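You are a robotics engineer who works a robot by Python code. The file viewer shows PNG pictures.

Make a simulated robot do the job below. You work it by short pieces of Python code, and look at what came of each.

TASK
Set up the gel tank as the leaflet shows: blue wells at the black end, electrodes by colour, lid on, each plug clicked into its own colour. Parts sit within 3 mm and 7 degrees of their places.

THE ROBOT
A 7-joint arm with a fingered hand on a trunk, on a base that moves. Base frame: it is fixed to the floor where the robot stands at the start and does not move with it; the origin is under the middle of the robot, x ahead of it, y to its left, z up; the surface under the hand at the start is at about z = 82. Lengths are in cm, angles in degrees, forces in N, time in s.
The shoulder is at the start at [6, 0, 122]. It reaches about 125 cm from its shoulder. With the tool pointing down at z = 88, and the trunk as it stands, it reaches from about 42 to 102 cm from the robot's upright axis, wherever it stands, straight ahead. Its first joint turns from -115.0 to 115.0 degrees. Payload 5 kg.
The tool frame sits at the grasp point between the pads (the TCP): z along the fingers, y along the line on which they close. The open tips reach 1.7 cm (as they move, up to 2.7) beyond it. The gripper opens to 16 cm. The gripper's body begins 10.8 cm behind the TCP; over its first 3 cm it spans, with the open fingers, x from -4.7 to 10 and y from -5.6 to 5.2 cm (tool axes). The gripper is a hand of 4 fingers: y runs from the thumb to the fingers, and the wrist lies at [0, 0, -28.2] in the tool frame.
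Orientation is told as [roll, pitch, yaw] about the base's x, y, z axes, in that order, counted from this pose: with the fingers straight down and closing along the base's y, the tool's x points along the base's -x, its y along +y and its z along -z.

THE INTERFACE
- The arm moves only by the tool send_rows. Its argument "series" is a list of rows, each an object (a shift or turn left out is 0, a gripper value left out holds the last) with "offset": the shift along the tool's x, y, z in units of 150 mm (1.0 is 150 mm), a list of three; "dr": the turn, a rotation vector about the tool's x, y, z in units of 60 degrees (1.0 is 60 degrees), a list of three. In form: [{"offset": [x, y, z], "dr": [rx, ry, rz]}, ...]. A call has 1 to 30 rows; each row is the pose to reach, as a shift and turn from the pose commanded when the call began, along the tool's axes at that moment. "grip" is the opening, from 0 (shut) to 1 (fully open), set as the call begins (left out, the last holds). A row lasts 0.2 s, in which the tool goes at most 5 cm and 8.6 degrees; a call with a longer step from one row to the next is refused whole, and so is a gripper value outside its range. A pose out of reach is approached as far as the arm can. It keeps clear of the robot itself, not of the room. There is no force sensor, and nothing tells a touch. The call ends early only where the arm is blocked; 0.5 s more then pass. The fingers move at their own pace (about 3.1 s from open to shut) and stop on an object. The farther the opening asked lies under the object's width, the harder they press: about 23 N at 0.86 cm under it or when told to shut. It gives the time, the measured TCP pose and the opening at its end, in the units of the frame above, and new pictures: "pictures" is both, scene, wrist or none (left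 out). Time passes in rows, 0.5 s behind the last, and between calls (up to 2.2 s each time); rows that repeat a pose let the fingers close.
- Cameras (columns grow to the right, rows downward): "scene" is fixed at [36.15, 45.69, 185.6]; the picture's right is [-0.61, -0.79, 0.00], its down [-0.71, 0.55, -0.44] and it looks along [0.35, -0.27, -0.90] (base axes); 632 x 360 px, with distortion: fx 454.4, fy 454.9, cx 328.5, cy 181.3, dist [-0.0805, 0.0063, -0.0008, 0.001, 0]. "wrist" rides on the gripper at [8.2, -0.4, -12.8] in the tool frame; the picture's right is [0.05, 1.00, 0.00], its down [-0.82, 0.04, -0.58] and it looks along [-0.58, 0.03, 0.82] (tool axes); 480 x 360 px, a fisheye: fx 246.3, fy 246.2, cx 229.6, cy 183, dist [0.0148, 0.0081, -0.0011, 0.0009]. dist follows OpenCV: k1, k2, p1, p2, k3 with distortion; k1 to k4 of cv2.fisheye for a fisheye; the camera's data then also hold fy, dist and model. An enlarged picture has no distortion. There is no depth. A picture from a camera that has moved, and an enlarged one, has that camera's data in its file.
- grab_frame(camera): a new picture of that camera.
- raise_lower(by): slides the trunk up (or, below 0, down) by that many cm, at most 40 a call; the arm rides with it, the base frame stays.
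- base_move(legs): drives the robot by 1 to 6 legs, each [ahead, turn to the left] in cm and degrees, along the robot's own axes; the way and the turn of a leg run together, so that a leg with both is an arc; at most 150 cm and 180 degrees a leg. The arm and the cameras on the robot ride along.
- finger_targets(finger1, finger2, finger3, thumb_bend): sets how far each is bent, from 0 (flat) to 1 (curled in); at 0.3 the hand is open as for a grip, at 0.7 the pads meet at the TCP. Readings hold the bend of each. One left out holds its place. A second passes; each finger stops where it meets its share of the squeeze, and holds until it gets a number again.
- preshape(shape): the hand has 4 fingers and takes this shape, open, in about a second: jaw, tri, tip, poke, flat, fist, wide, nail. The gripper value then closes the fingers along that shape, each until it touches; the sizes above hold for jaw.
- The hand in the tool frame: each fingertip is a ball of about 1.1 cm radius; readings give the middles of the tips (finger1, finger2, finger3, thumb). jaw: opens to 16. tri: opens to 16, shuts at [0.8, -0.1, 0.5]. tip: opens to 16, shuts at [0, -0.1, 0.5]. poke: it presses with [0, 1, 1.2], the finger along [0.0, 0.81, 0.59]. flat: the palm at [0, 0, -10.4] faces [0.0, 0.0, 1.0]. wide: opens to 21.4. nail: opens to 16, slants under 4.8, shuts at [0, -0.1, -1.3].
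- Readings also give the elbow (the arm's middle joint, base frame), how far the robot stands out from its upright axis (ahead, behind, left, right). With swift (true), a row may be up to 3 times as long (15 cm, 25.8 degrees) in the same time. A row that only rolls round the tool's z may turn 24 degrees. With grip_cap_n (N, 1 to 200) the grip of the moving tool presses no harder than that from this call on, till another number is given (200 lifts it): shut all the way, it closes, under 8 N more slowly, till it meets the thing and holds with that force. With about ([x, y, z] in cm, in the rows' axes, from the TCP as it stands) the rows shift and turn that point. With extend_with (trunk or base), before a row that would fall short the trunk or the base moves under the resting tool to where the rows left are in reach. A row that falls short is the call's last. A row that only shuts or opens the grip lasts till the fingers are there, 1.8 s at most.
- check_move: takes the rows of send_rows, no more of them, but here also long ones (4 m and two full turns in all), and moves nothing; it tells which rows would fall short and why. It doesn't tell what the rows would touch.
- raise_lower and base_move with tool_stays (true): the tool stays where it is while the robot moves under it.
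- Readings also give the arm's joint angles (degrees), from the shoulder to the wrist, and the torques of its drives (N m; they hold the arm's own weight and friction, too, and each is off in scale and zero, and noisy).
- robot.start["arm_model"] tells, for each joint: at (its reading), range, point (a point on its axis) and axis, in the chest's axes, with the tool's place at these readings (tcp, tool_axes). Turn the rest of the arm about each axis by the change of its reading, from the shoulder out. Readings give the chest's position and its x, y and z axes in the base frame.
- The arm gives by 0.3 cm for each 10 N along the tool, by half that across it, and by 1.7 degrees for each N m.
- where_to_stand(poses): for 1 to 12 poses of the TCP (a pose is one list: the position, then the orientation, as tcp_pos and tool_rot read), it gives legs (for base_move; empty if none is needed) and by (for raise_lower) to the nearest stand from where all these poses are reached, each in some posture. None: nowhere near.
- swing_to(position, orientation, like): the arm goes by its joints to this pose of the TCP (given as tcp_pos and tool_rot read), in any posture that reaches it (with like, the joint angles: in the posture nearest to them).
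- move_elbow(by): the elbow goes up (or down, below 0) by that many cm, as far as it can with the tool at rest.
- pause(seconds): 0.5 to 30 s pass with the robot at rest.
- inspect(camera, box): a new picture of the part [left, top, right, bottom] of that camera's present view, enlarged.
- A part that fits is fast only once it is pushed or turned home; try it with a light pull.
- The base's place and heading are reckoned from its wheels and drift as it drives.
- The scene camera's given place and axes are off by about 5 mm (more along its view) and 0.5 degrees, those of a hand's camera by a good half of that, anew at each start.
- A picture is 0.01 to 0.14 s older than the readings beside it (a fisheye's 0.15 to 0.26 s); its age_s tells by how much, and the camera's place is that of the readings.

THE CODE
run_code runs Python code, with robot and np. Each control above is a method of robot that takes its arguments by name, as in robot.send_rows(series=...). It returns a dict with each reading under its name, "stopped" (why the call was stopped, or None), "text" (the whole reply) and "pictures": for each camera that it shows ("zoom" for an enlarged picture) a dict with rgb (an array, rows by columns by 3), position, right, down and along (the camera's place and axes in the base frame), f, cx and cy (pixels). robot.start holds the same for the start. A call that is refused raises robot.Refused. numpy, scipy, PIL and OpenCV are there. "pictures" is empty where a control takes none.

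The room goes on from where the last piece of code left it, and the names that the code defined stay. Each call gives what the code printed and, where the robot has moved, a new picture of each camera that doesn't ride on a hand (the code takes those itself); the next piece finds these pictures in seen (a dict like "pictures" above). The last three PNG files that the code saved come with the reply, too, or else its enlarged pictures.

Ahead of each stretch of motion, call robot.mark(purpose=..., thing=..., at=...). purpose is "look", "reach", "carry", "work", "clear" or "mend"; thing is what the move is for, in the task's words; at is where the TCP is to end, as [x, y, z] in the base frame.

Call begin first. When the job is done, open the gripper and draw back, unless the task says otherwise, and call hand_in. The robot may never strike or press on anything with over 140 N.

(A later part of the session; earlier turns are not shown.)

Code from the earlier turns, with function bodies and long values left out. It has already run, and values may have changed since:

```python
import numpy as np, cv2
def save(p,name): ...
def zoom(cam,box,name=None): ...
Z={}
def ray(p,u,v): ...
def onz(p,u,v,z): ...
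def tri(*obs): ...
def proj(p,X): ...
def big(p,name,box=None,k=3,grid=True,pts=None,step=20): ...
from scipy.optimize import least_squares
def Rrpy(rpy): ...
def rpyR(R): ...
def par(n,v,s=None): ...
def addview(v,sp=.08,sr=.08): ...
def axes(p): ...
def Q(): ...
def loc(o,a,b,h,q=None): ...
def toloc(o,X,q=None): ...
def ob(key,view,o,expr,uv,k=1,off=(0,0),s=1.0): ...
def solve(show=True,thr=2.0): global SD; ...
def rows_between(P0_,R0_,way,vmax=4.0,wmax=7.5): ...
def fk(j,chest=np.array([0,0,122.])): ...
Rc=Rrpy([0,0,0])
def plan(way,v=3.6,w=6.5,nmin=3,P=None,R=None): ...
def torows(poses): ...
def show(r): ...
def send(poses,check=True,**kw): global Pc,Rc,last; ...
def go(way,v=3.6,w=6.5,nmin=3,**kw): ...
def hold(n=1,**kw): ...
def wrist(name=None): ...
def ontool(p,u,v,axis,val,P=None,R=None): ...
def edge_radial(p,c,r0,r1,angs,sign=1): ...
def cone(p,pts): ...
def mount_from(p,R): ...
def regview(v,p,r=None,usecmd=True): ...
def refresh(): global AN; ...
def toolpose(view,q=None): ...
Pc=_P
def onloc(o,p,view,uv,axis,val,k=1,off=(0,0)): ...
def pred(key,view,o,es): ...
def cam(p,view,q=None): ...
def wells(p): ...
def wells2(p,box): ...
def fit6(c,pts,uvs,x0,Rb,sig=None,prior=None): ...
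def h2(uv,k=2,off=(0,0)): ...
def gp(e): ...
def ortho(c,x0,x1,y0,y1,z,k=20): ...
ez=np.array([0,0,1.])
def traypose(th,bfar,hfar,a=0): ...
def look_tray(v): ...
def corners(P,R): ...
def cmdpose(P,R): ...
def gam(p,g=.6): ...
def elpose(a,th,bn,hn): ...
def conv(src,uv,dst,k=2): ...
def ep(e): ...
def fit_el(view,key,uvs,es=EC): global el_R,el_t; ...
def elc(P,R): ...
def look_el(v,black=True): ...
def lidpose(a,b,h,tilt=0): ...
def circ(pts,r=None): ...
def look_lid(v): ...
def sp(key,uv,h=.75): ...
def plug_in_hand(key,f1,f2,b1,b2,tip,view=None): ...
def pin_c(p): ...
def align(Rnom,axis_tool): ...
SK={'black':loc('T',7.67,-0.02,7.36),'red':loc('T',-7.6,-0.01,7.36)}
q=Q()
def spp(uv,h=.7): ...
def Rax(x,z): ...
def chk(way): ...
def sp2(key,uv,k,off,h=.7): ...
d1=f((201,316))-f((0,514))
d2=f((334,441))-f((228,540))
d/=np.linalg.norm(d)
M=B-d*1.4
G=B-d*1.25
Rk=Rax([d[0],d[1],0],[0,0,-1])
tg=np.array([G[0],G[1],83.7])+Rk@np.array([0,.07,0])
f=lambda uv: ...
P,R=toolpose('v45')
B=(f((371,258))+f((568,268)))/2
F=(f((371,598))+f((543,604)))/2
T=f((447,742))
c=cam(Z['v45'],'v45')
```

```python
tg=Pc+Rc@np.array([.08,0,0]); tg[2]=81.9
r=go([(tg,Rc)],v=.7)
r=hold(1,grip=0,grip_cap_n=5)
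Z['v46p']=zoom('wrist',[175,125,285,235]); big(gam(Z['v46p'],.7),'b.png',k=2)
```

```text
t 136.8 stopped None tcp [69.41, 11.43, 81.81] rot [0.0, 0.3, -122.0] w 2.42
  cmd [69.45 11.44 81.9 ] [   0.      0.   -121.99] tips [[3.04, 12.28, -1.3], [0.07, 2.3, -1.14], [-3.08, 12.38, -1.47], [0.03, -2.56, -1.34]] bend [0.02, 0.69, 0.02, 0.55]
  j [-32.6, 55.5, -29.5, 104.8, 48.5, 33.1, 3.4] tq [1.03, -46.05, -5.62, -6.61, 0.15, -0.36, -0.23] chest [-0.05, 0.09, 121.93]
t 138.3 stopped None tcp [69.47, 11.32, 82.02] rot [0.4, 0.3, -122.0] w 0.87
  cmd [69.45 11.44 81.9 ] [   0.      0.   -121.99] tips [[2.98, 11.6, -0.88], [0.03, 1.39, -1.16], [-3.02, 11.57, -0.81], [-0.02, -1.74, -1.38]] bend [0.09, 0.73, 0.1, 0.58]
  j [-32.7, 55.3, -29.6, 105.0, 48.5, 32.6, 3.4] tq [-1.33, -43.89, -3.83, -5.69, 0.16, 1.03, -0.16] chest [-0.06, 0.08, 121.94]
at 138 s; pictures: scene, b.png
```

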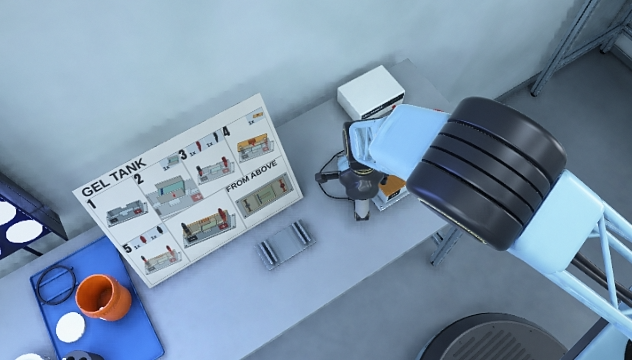

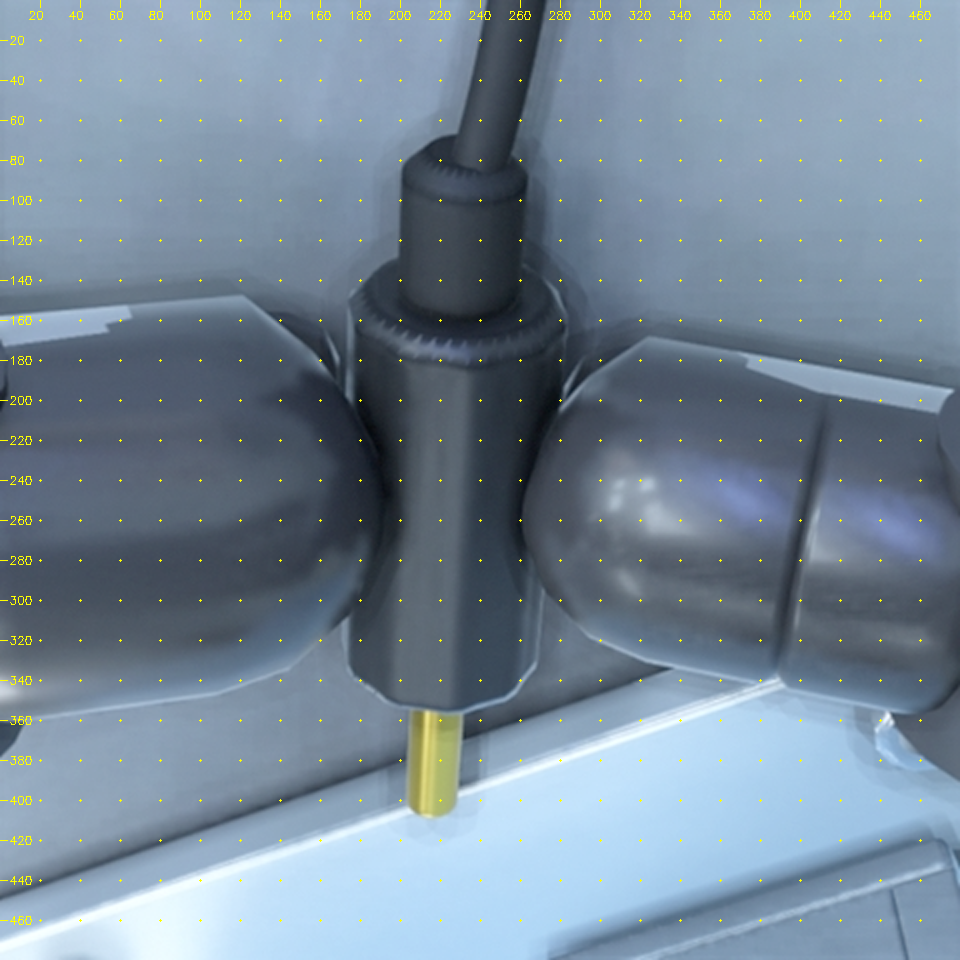

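```python
robot.mark(purpose='carry',thing='black plug',at=(SK['black']+ez*4.2).tolist())
r=send([(Pc+ez*z,Rc) for z in (.5,1.2,2.0,2.7,3.1)])
last=robot.pause(seconds=0.5); show(last)
Z['v47p']=zoom('wrist',[175,125,285,235]); regview('v47',Z['v47p']); big(gam(Z['v47p'],.7),'b.png',k=2)
Z['s47']=zoom('scene',[335,172,385,215]); big(gam(Z['s47'],.7),'a.png',[130,0,500,357],k=2.6)
```

```text
t 139.7 stopped None tcp [69.39, 11.45, 84.99] rot [0.0, 0.2, -122.0] w 0.84
  cmd [69.45 11.44 85.  ] [   0.      0.   -121.99] tips [[3.01, 9.98, 0.22], [0.03, 1.39, -1.16], [-2.96, 10.08, 0.19], [-0.02, -1.74, -1.38]] bend [0.22, 0.73, 0.22, 0.58]
  j [-33.9, 52.7, -31.2, 105.7, 46.5, 34.9, 5.0] tq [-0.05, -44.57, -5.83, -8.15, -0.05, -0.14, -0.12] chest [-0.05, 0.08, 121.93]
t 140.2 stopped None tcp [69.4, 11.46, 84.97] rot [0.0, 0.1, -122.0] w 0.84
  cmd [69.45 11.44 85.  ] [   0.      0.   -121.99] tips [[3.01, 9.98, 0.22], [0.03, 1.39, -1.16], [-2.98, 9.92, 0.18], [-0.02, -1.74, -1.38]] bend [0.22, 0.73, 0.22, 0.58]
  j [-33.9, 52.8, -31.2, 105.7, 46.4, 35.0, 5.1] tq [-0.29, -44.93, -5.57, -8.2, 0.05, -0.18, -0.17] chest [-0.04, 0.08, 121.93]
at 140 s; pictures: scene, b.png, a.png
```

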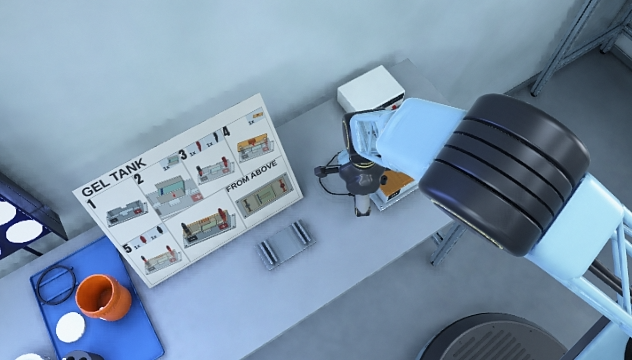

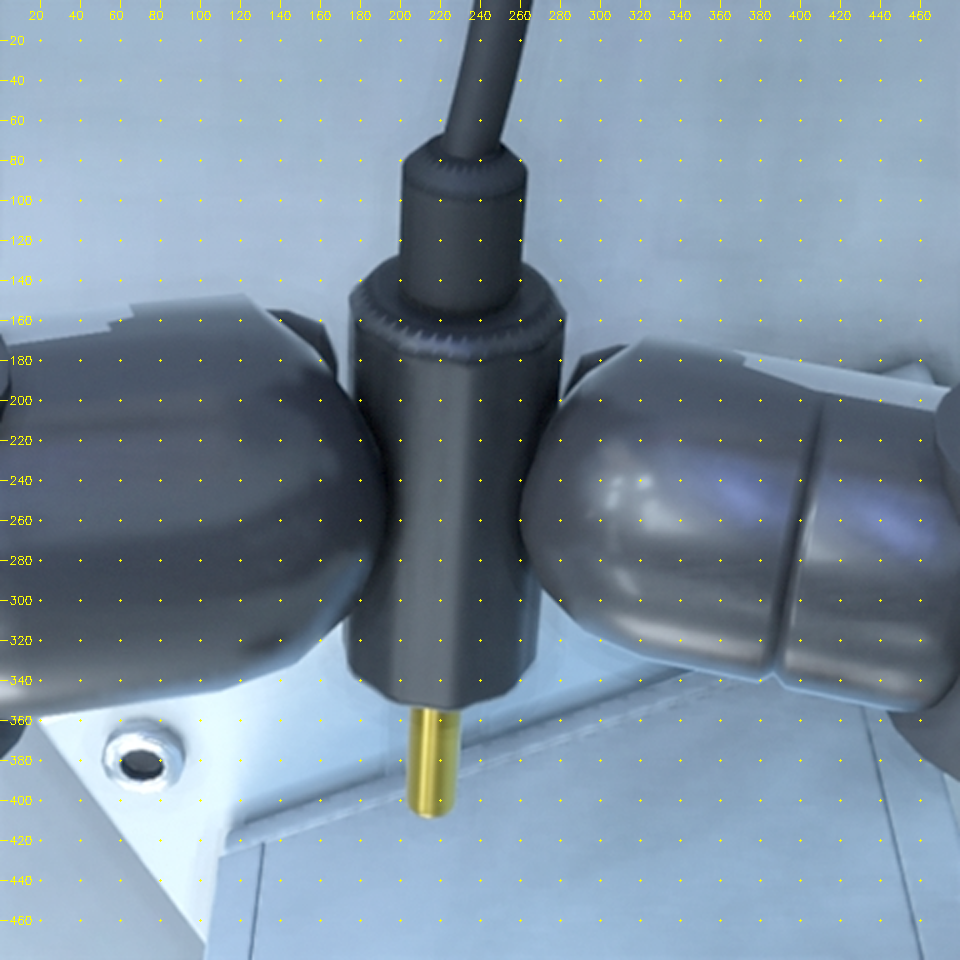

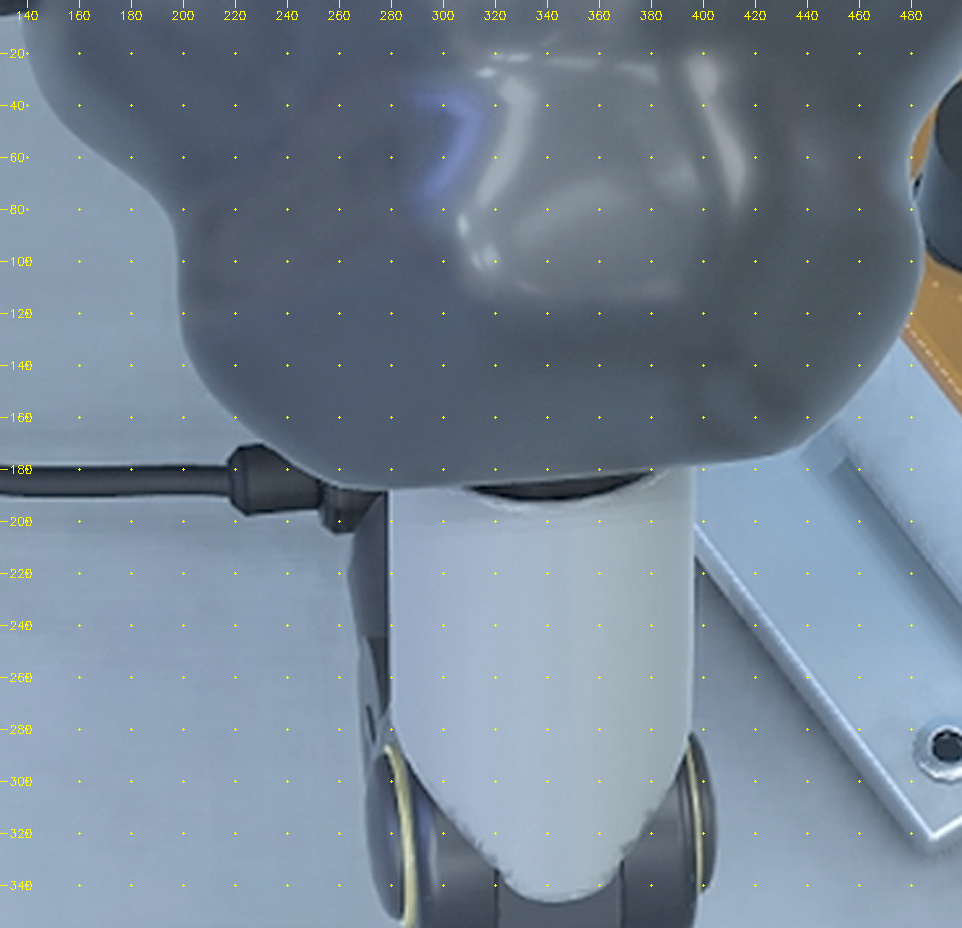

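```python
def ont(key,uv,z):
    o,d=ray(cam(Z[key],'H'),*h2(uv)); return o+d*(z-o[2])/d[2]
print('open nails',[ont('v45p',uv,0.0) for uv in [(175,392),(232,404),(246,455),(760,440),(720,448),(699,488)]])
print('shut nails',[ont('v47p',uv,0.0) for uv in [(275,310),(322,322),(338,370),(625,346),(583,356),(566,392)]])
def plug_fit(key,view,B1,B2,F1,F2,T,x0,prior=(.3,.3,.3,.3)):
    """body of radius .7, 2.98 long, pin 1.48; silhouette corner pairs and pin tip"""
    c=cam(Z[key],view); obs=np.array([(h2(B1)+h2(B2))/2,(h2(F1)+h2(F2))/2,h2(T)]); wd=np.array([np.linalg.norm(h2(B1)-h2(B2)),np.linalg.norm(h2(F1)-h2(F2))])
    def pts(x):
        a=np.array([-1,x[3],x[4]]);a/=np.linalg.norm(a); return np.array([x[:3]-a*1.49,x[:3]+a*1.49,x[:3]+a*2.95]),a
    def f(x):
        p,a=pts(x); uv=proj(c,p); z=(p[:2]-c['position'])@c['along']
        return np.r_[((uv-obs)/np.array([[.5,1.5],[.5,1.5],[.5,1.]])).ravel(),(c['f']*1.4/z-wd)/1.0,(x[2]-x0[2])/.1]
    s=least_squares(f,x0); p,a=pts(s.x); print('centre',s.x[:3],'axis',a,'pitch',np.degrees(np.arcsin(a[2])).round(1),'tip',p[2],'res',s.fun); return p,a
plug_fit('v45p','H',(371,258),(568,268),(371,598),(543,604),(447,742),[0,0,.97,0,0])
plug_fit('v46p','H',(349,303),(567,312),(348,655),(538,662),(432,811),[0,0,-.65,0,0])
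pp,aa=plug_fit('v47p','H',(349,301),(567,310),(347,652),(537,659),(430,812),[0,0,-.65,0,0])
```

```text
open nails [array([ 0.77, -2.11,  0.  ]), array([ 0.7 , -1.72,  0.  ]), array([ 0.29, -1.62,  0.  ]), array([0.61, 2.01, 0.  ]), array([0.53, 1.73, 0.  ]), array([0.19, 1.62, 0.  ])]
shut nails [array([ 0.75, -1.41,  0.  ]), array([ 0.67, -1.08,  0.  ]), array([ 0.28, -0.96,  0.  ]), array([0.59, 1.04, 0.  ]), array([0.49, 0.76, 0.  ]), array([0.19, 0.66, 0.  ])]
centre [-0.07 -0.07  0.93] axis [-1.    0.01  0.  ] pitch 0.1 tip [-3.02 -0.04  0.94] res [ 0.62  0.12 -2.13 -0.05  1.5  -0.09 -1.25  1.2  -0.37]
centre [-0.21 -0.14 -0.77] axis [-1.    0.01 -0.01] pitch -0.5 tip [-3.16 -0.13 -0.8 ] res [ 0.63 -0.45 -2.14  1.33  1.52 -0.69 -1.63  0.44 -1.19]
centre [-0.2  -0.15 -0.76] axis [-1.    0.   -0.02] pitch -1.0 tip [-3.15 -0.14 -0.81] res [ 0.7  -0.71 -2.4   2.08  1.7  -1.01 -1.71  0.5  -1.12]
at 140 s; pictures: none, as the robot has not moved
```

```python
r=go([(np.array([70.2,12.3,88.5]),Rrpy([0,0,-130])),(np.array([71,12.5,92.5]),Rrpy([0,0,-160]))],v=1.5,w=4.5,grip=0,grip_cap_n=18)
Z['v48']=wrist('a.png'); Z['v48p']=zoom('wrist',[175,125,285,235]); big(gam(Z['v48p'],.7),'b.png',k=2)
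```

```text
t 142.9 stopped None tcp [70.96, 12.56, 92.42] rot [0.1, 0.2, -159.8] w 0.62
  cmd [71.  12.5 92.5] [   0.    0. -160.] tips [[3.02, 9.52, 0.41], [-0.01, 1.32, -1.14], [-3.02, 9.48, 0.36], [0.01, -1.64, -1.47]] bend [0.27, 0.74, 0.26, 0.59]
  j [-42.9, 51.7, -44.4, 103.7, 49.6, 46.1, 42.4] tq [0.07, -43.76, -8.37, -8.93, -0.18, -0.36, -0.21] chest [-0.05, 0.1, 121.94]
at 143 s; pictures: scene, a.png, b.png
```

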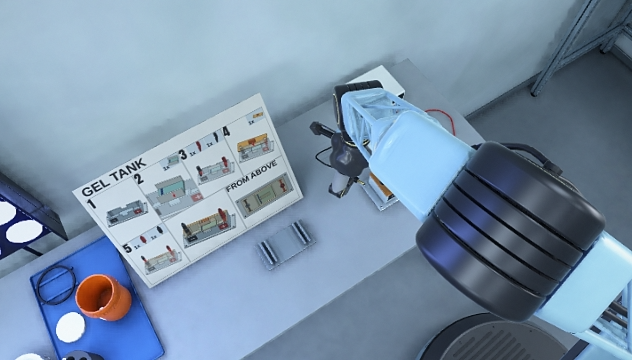

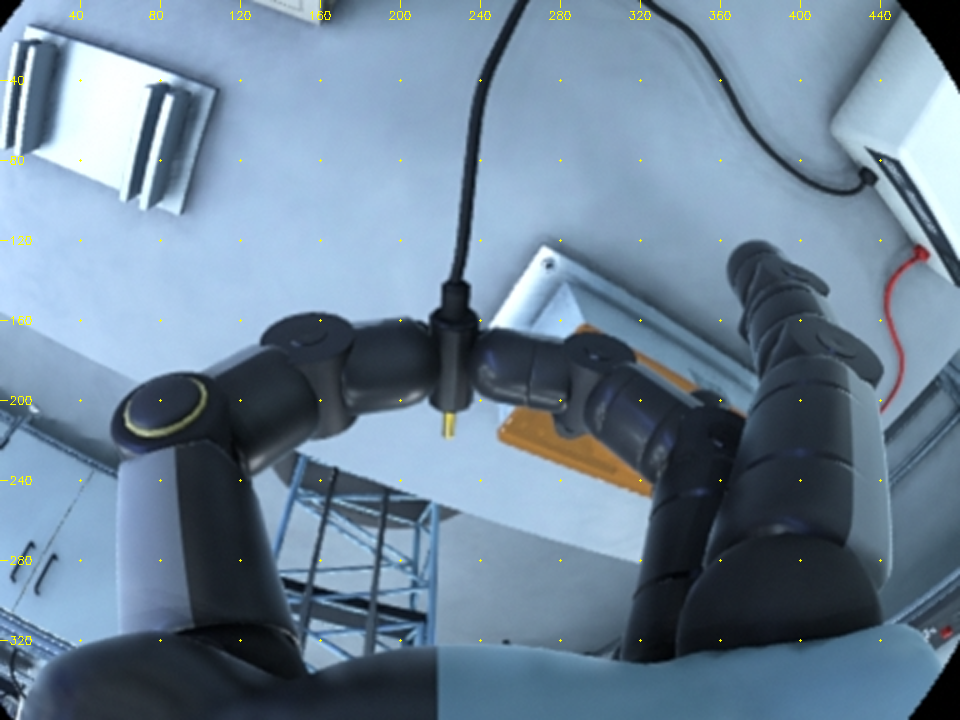

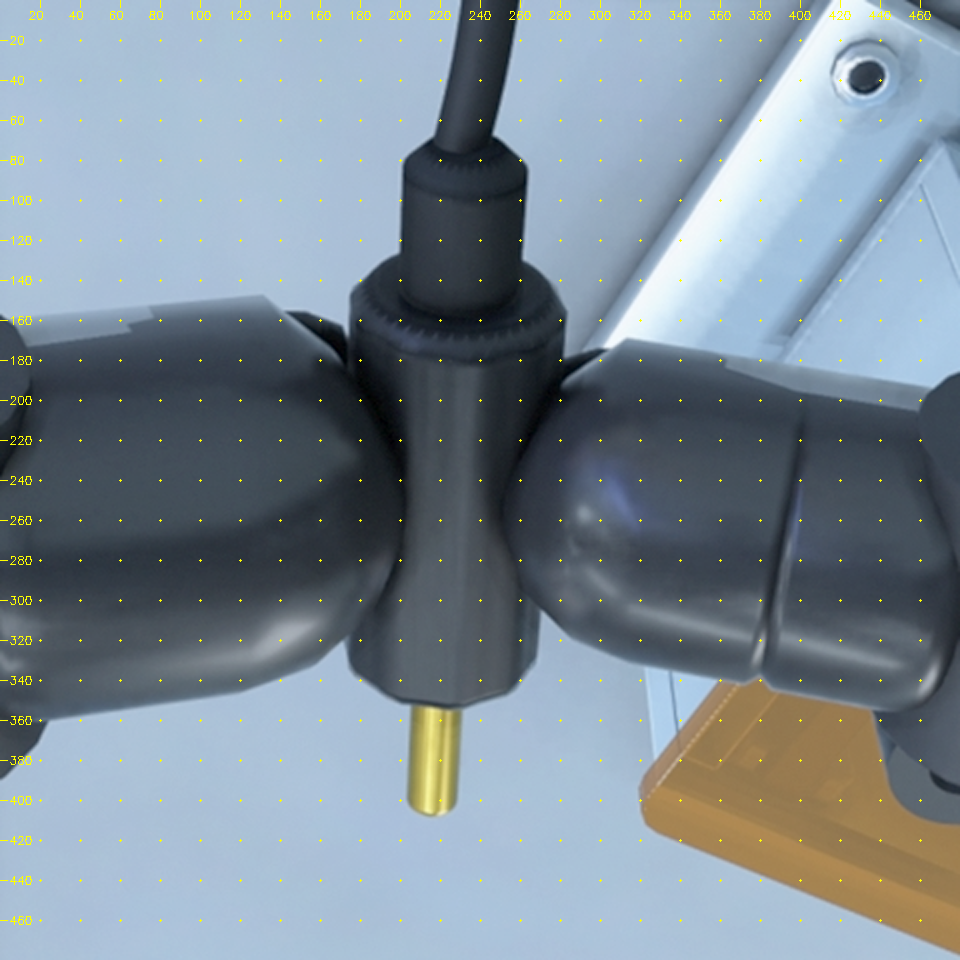

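```python
pl_tip=np.array([-3.17,-0.13,-0.76]); pl_ax=np.array([-1,0.005,-0.01]); pl_ax/=np.linalg.norm(pl_ax)
def Rpl(azd,pitch):
    a=np.radians(azd); h=np.array([np.cos(a),np.sin(a),0]); p=np.radians(pitch)
    return Rax(h*np.cos(p)+ez*np.sin(p),h*np.sin(p)-ez*np.cos(p))
Rn=align(Rpl(-47,90),pl_ax); tg=SK['black']+ez*1.0-Rn@pl_tip; print(tg)
way=[(np.array([70.5,11,95]),Rpl(-8,22)),(np.array([69,8,96.5]),Rpl(-35,55)),(tg+[0,.3,2.2],Rpl(-47,84)),(tg,Rn)]
ps=plan(way,v=1.6,w=4.6); print(len(ps))
r=send(ps)
last=robot.pause(seconds=0.5)
Z['v49']=wrist('a.png'); regview('v49',Z['v49']); Z['v49p']=zoom('wrist',[170,130,290,270]); big(gam(Z['v49p'],.7),'b.png',k=2)
Z['s49']=zoom('scene',[355,150,410,200]); big(gam(Z['s49'],.7),'c.png',[110,0,520,357],k=2.4)
```

```text
[67.82  4.76 93.52]
28
t 149.6 stopped None tcp [67.72, 4.79, 93.5] rot [-160.8, 89.3, -27.6] w 0.59
  cmd [67.82  4.76 93.52] [-153.43   89.36  -20.43] tips [[3.02, 9.52, 0.41], [-0.01, 1.32, -1.14], [-3.02, 9.48, 0.36], [0.01, -1.64, -1.47]] bend [0.27, 0.74, 0.26, 0.59]
  j [-48.0, 67.2, -18.0, 117.5, 86.5, -74.2, 94.8] tq [0.99, -43.32, -4.87, -0.01, 0.13, -3.0, -0.17] chest [-0.06, 0.09, 121.97]
at 150 s; pictures: scene, a.png, b.png, c.png
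```

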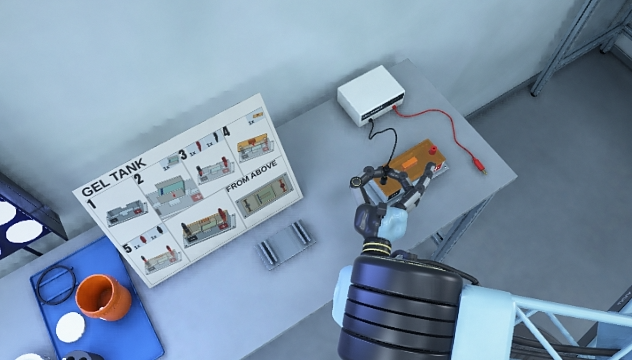

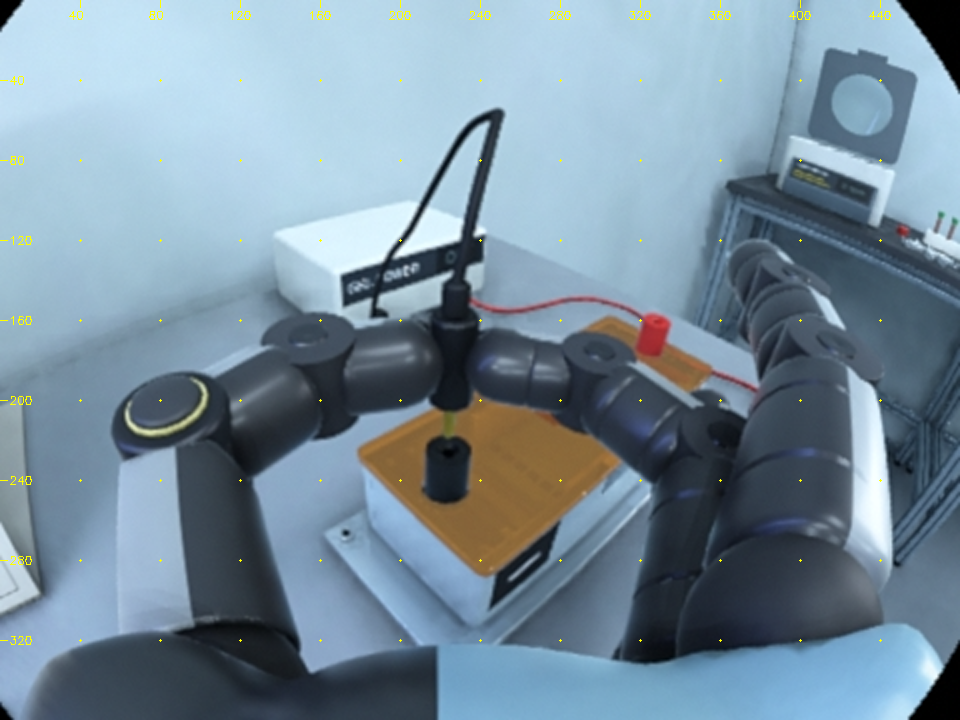

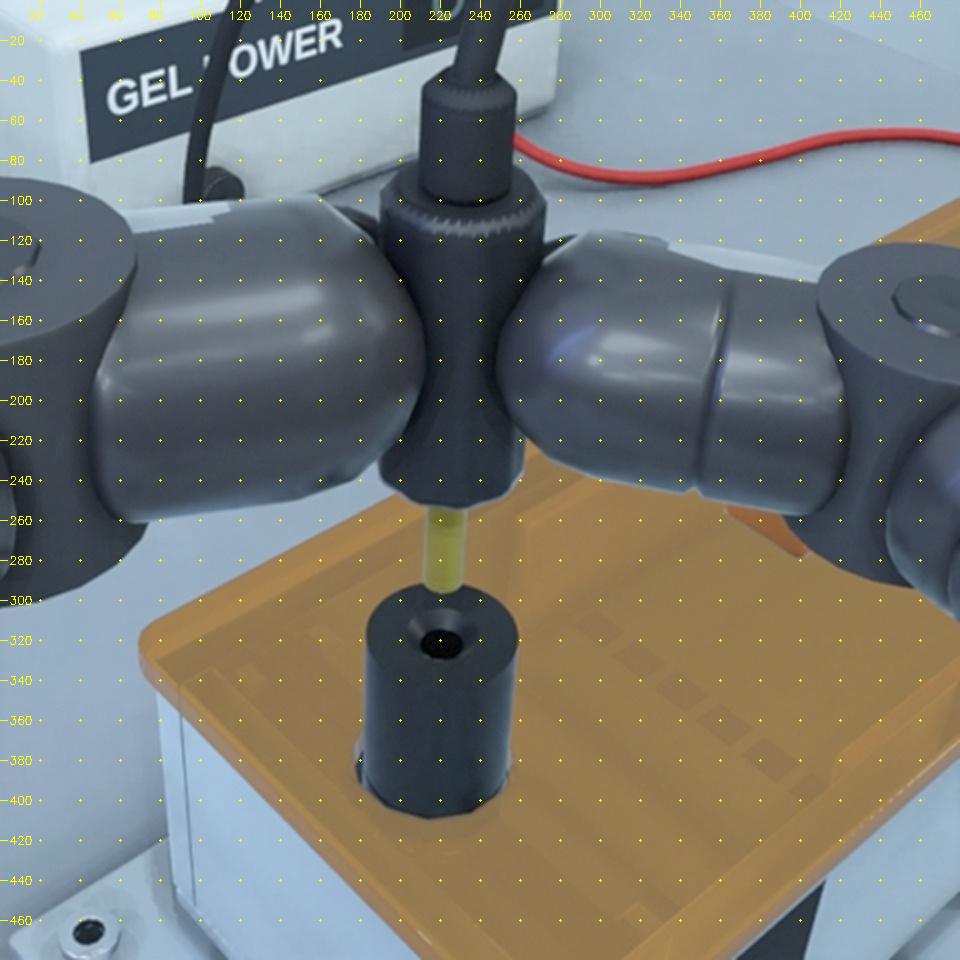

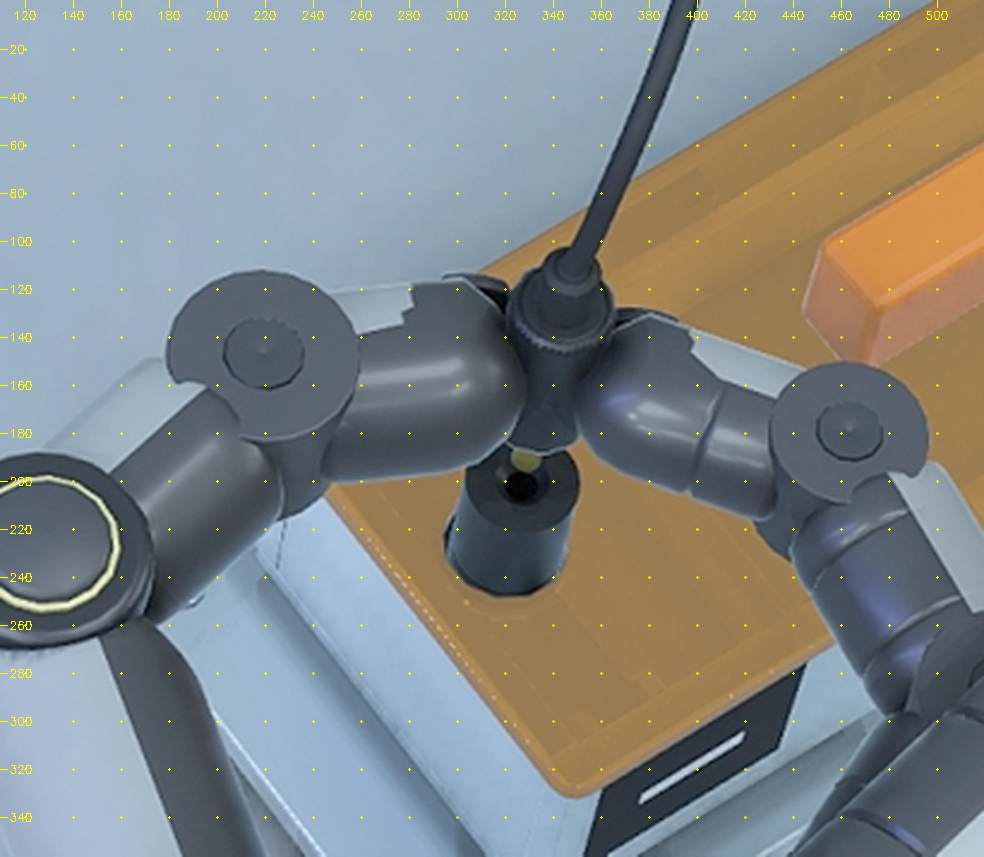

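```python
def look_plug(v,sbox=[371,165,395,187]):
    Z[v+'w']=zoom('wrist',[200,195,252,255]); Z[v+'s']=zoom('scene',sbox); Z[v+'b']=zoom('wrist',[175,125,285,235])
    regview(v,Z[v+'w'])
    big(gam(Z[v+'w'],.55),'a.png',k=2); big(gam(Z[v+'s'],.55),'b.png',[160,0,480,357],k=2.6); big(gam(Z[v+'b'],.7),'c.png',k=2)
look_plug('v49')
```

```text
at 150 s; pictures: a.png, b.png, c.png
```

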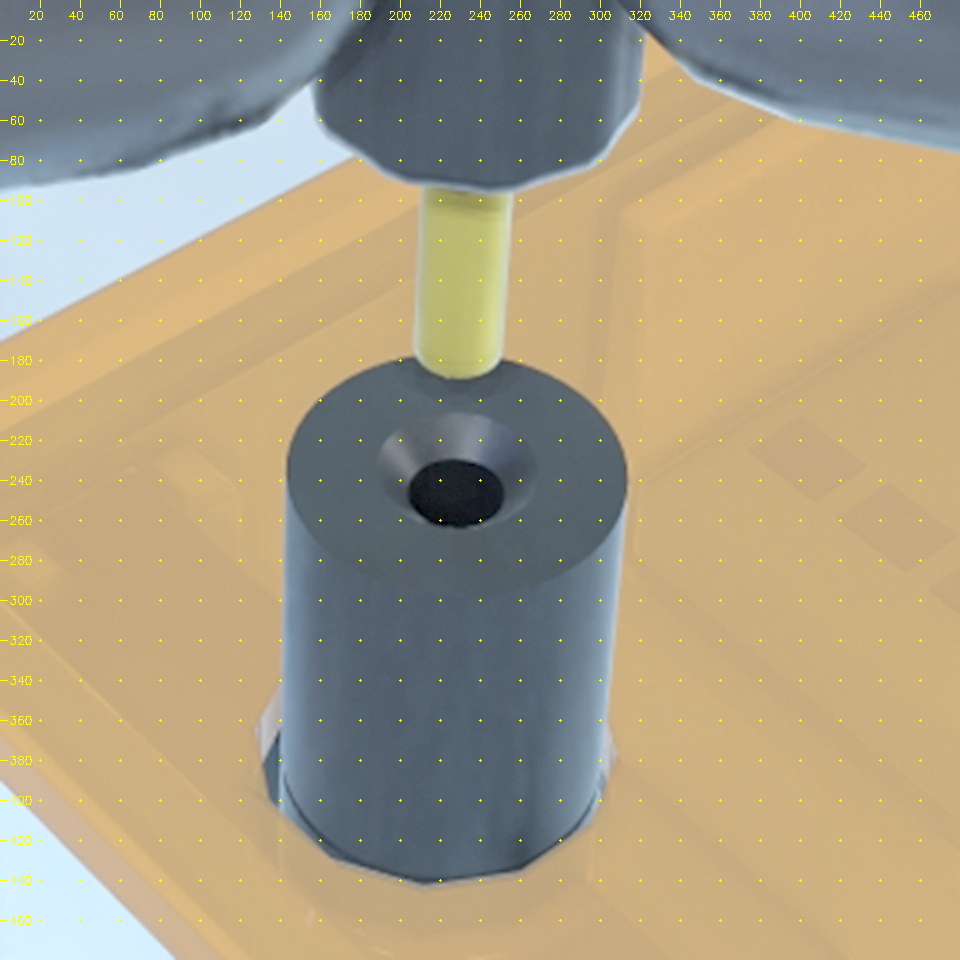

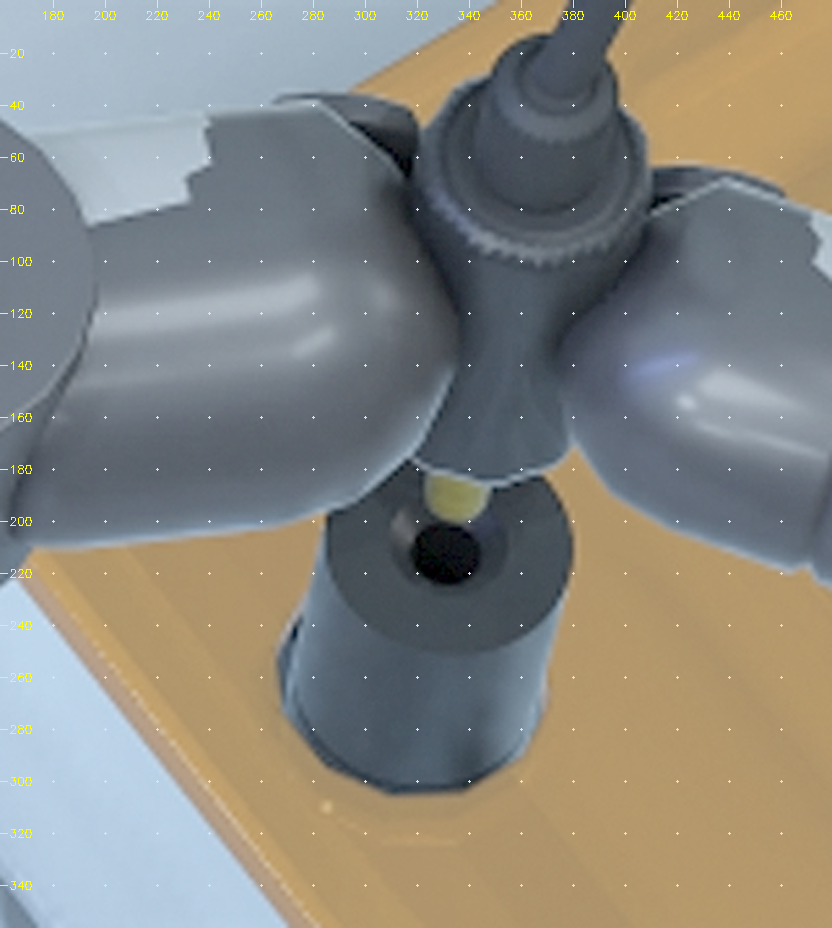

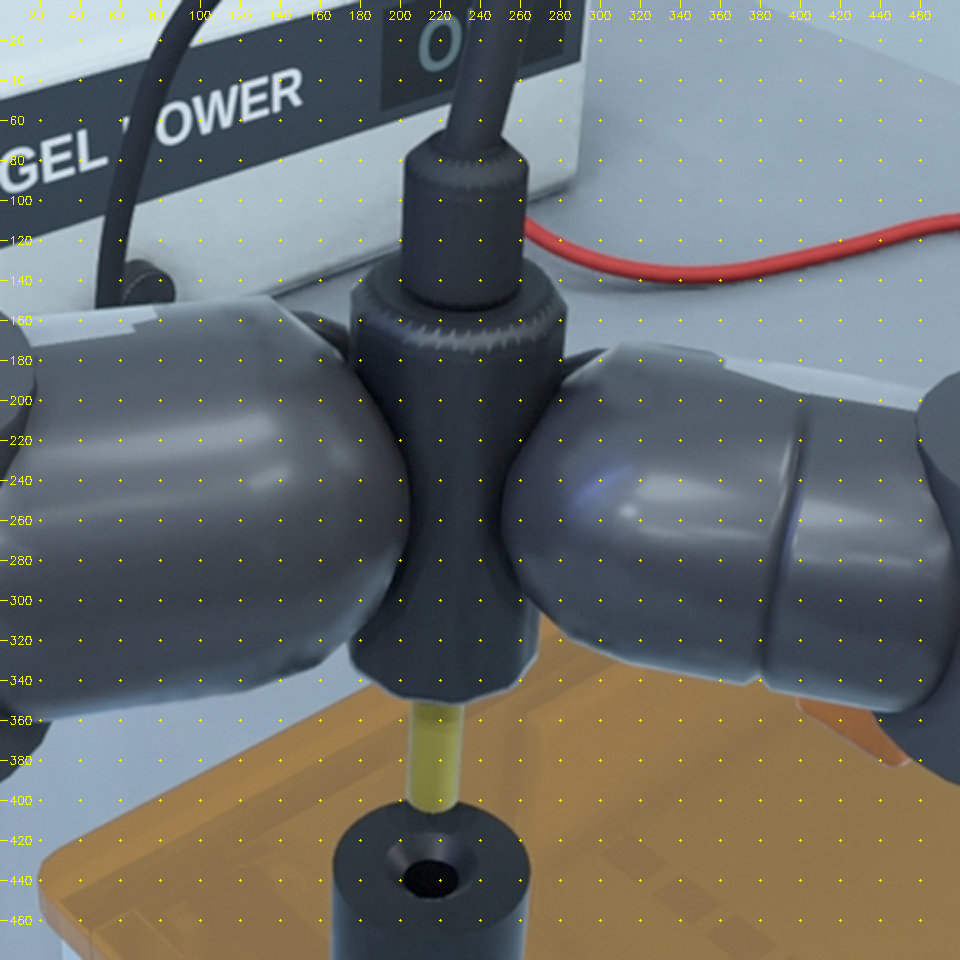

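```python
def offset(v,sk,wpin,wsk,spin,ssk):
    cw=cam(Z[v+'w'],v); cs=cam(Z[v+'s'],'S'); P,R=toolpose(v)
    print('socket tri',toloc('T',tri((cw,*h2(wsk)),(cs,*h2(ssk,2.6,(160,0))))[0]),'on plane',onloc('T',Z[v+'w'],v,wsk,2,7.36,2),onloc('T',Z[v+'s'],'S',ssk,2,7.36,2.6,(160,0)))
    dw=h2(wpin)-h2(wsk); ds=h2(spin,2.6)-h2(ssk,2.6)
    f=lambda x: np.r_[proj(cw,sk+x)[0]-proj(cw,sk)[0]-dw,proj(cs,sk+x)[0]-proj(cs,sk)[0]-ds]
    s=least_squares(f,[0,0,1.]); print('pin ring - socket',s.x,'tool axes',R.T@s.x,'res',s.fun,'sd',np.sqrt(np.diag(np.linalg.inv(s.jac.T@s.jac))))
    print('by model',P+R@pl_tip-sk,R.T@(P+R@pl_tip-sk)); return s.x
dx=offset('v49',SK['black'],(458,349),(457.5,471),(456.5,494.5),(449.5,543))
```

```text
socket tri [ 7.79 -0.22  7.87] on plane [7.42 0.15 7.36] [ 7.6  -0.04  7.36]
pin ring - socket [-0.05  0.09  0.86] tool axes [ 0.86 -0.03 -0.09] res [-0.32  0.02  0.58  0.02] sd [0.03 0.03 0.04]
by model [-0.06  0.    0.96] [ 0.96  0.04 -0.04]
at 150 s; pictures: none, as the robot has not moved
```

```python
tq0=np.array(last['joint torques'])
P_=Pc-np.array([dx[0],dx[1],0]); zfull=Pc[2]-dx[2]-1.38; print(zfull)
robot.mark(purpose='work',thing='black plug',at=[P_[0],P_[1],zfull])
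r=send([(P_-ez*z,Rc) for z in (.2,.5,.8,1.05,1.25,1.35)])
last=robot.pause(seconds=0.5); print(np.array(last['joint torques'])-tq0)
look_plug('v50')
```

```text
91.28032948765129
t 151.6 stopped None tcp [67.91, 4.79, 92.27] rot [-157.6, 89.3, -24.5] w 0.59
  cmd [67.87  4.67 92.17] [-153.43   89.36  -20.43] tips [[3.02, 9.52, 0.41], [-0.01, 1.32, -1.14], [-3.02, 9.48, 0.36], [0.01, -1.64, -1.47]] bend [0.27, 0.74, 0.26, 0.59]
  j [-48.1, 68.6, -18.2, 116.8, 86.8, -73.8, 95.3] tq [0.71, -42.34, -4.37, 0.54, 0.06, -2.31, -0.27] chest [0.1, 0.04, 121.8]
[ 0.35  1.31  0.5   0.37 -0.14  0.68 -0.01]
at 152 s; pictures: scene, a.png, b.png, c.png
```

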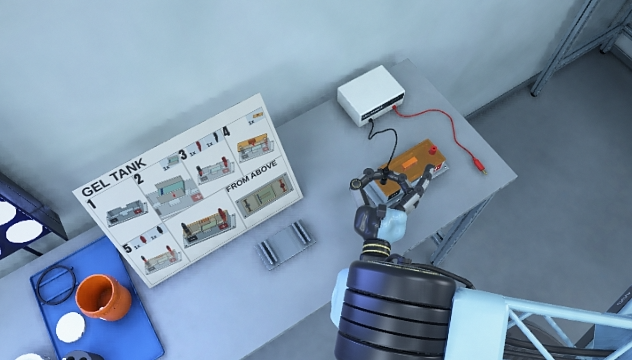

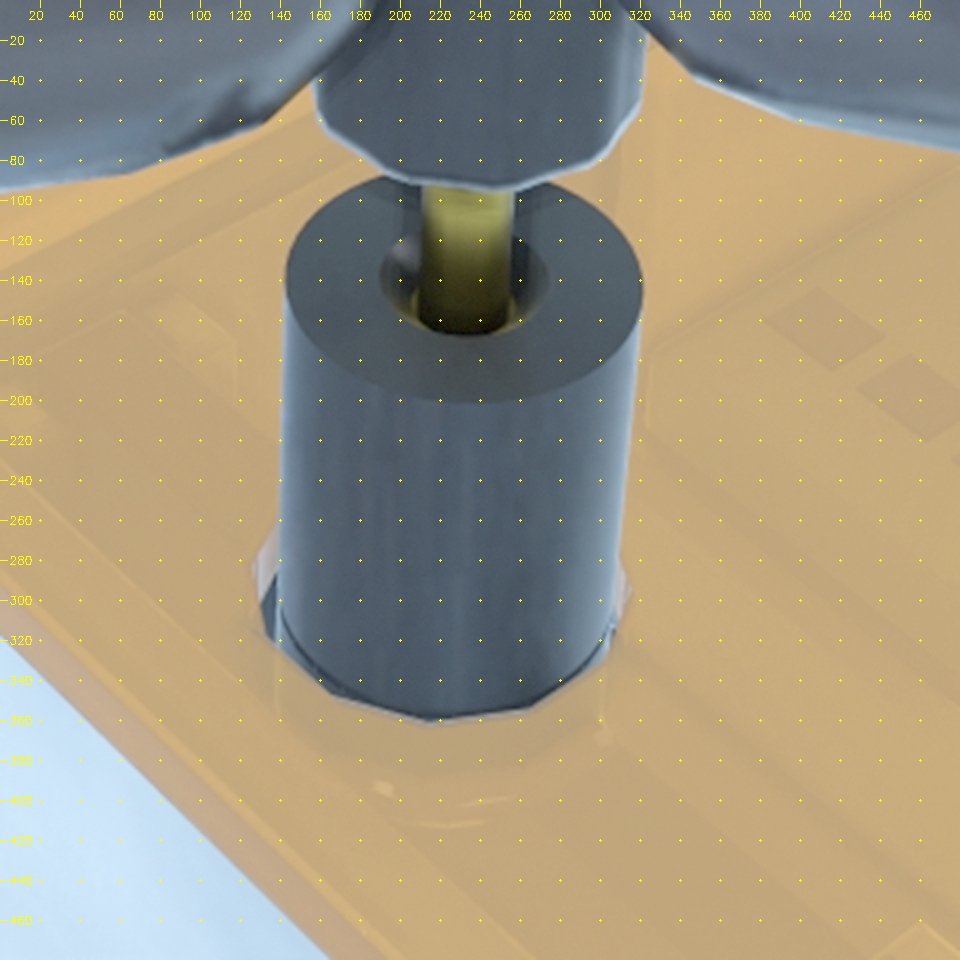

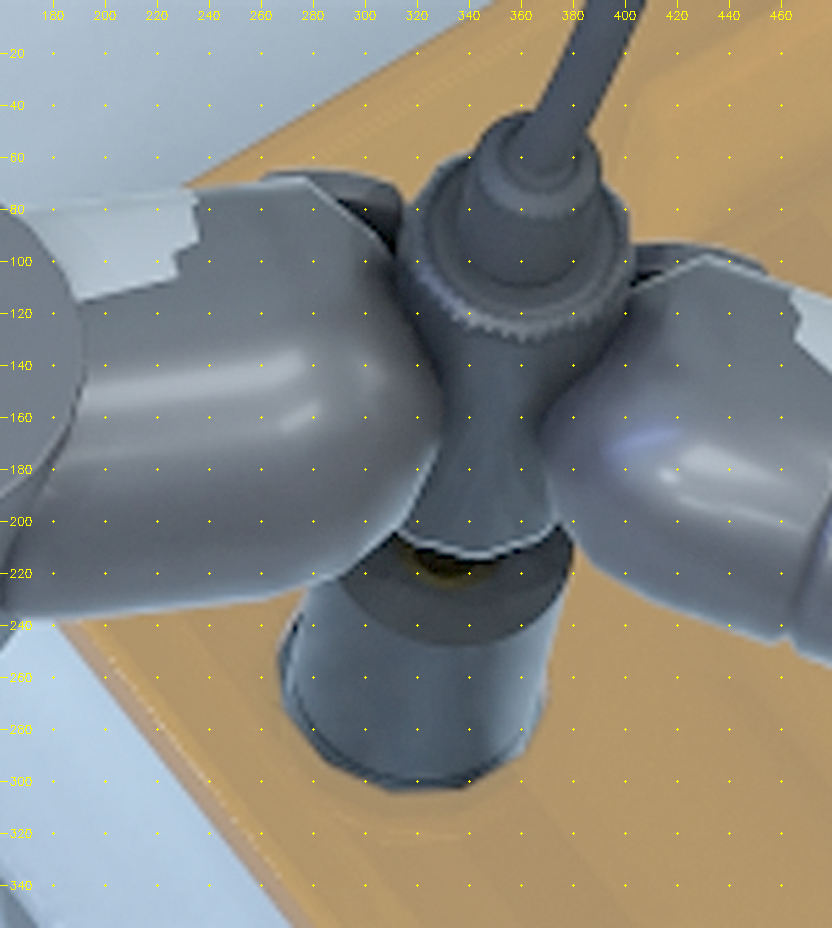

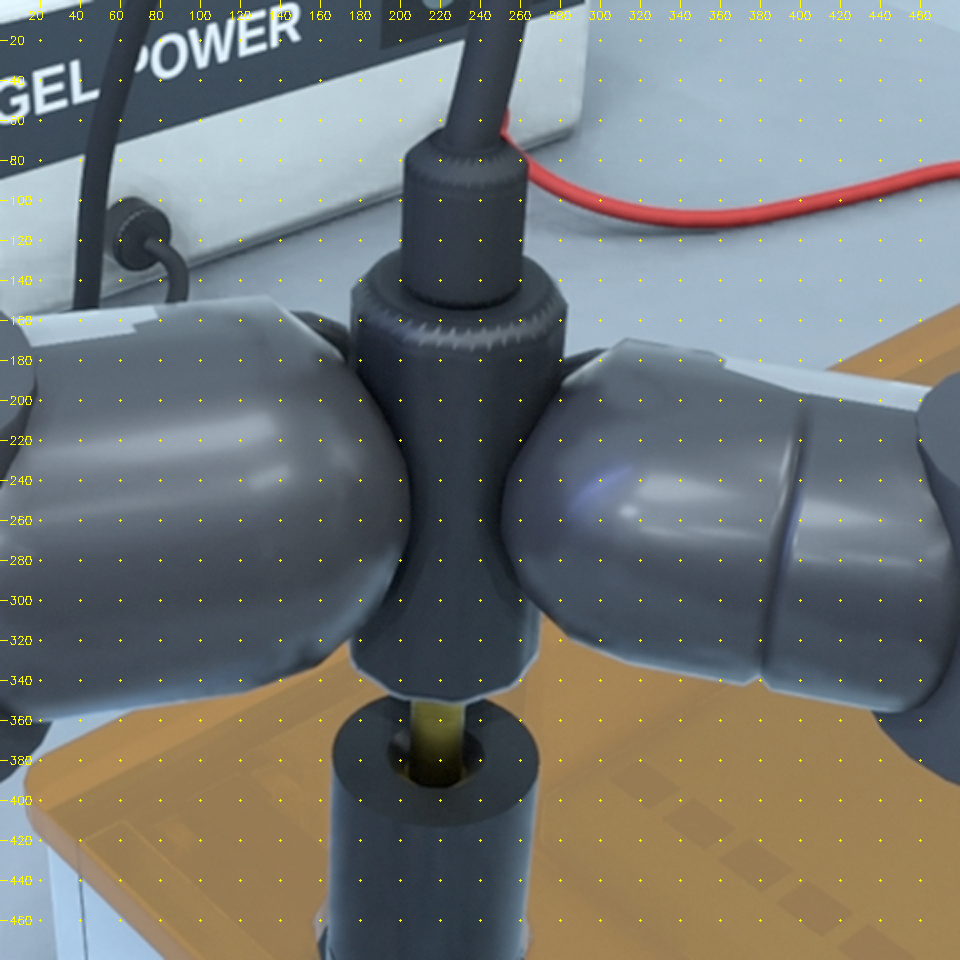

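```python
P_=Pc.copy()
r=send([(np.array([P_[0],P_[1],z]),Rc) for z in np.linspace(P_[2],zfull-0.1,6)[1:]])
last=robot.pause(seconds=0.5); print(np.array(last['joint torques'])-tq0)
look_plug('v51')
```

```text
t 153.4 stopped None tcp [67.87, 4.74, 91.49] rot [-151.6, 89.3, -18.3] w 0.59
  cmd [67.87  4.67 91.18] [-153.43   89.36  -20.43] tips [[3.02, 9.52, 0.41], [-0.01, 1.32, -1.14], [-3.02, 9.48, 0.36], [0.01, -1.64, -1.47]] bend [0.27, 0.74, 0.26, 0.59]
  j [-47.9, 69.5, -18.0, 116.1, 86.8, -73.9, 95.7] tq [0.47, -39.45, -1.85, 0.63, -0.32, 0.7, -0.24] chest [-0.05, 0.09, 121.88]
[ 0.47  4.71  3.6   0.36 -0.42  3.66 -0.01]
at 154 s; pictures: scene, a.png, b.png, c.png
```

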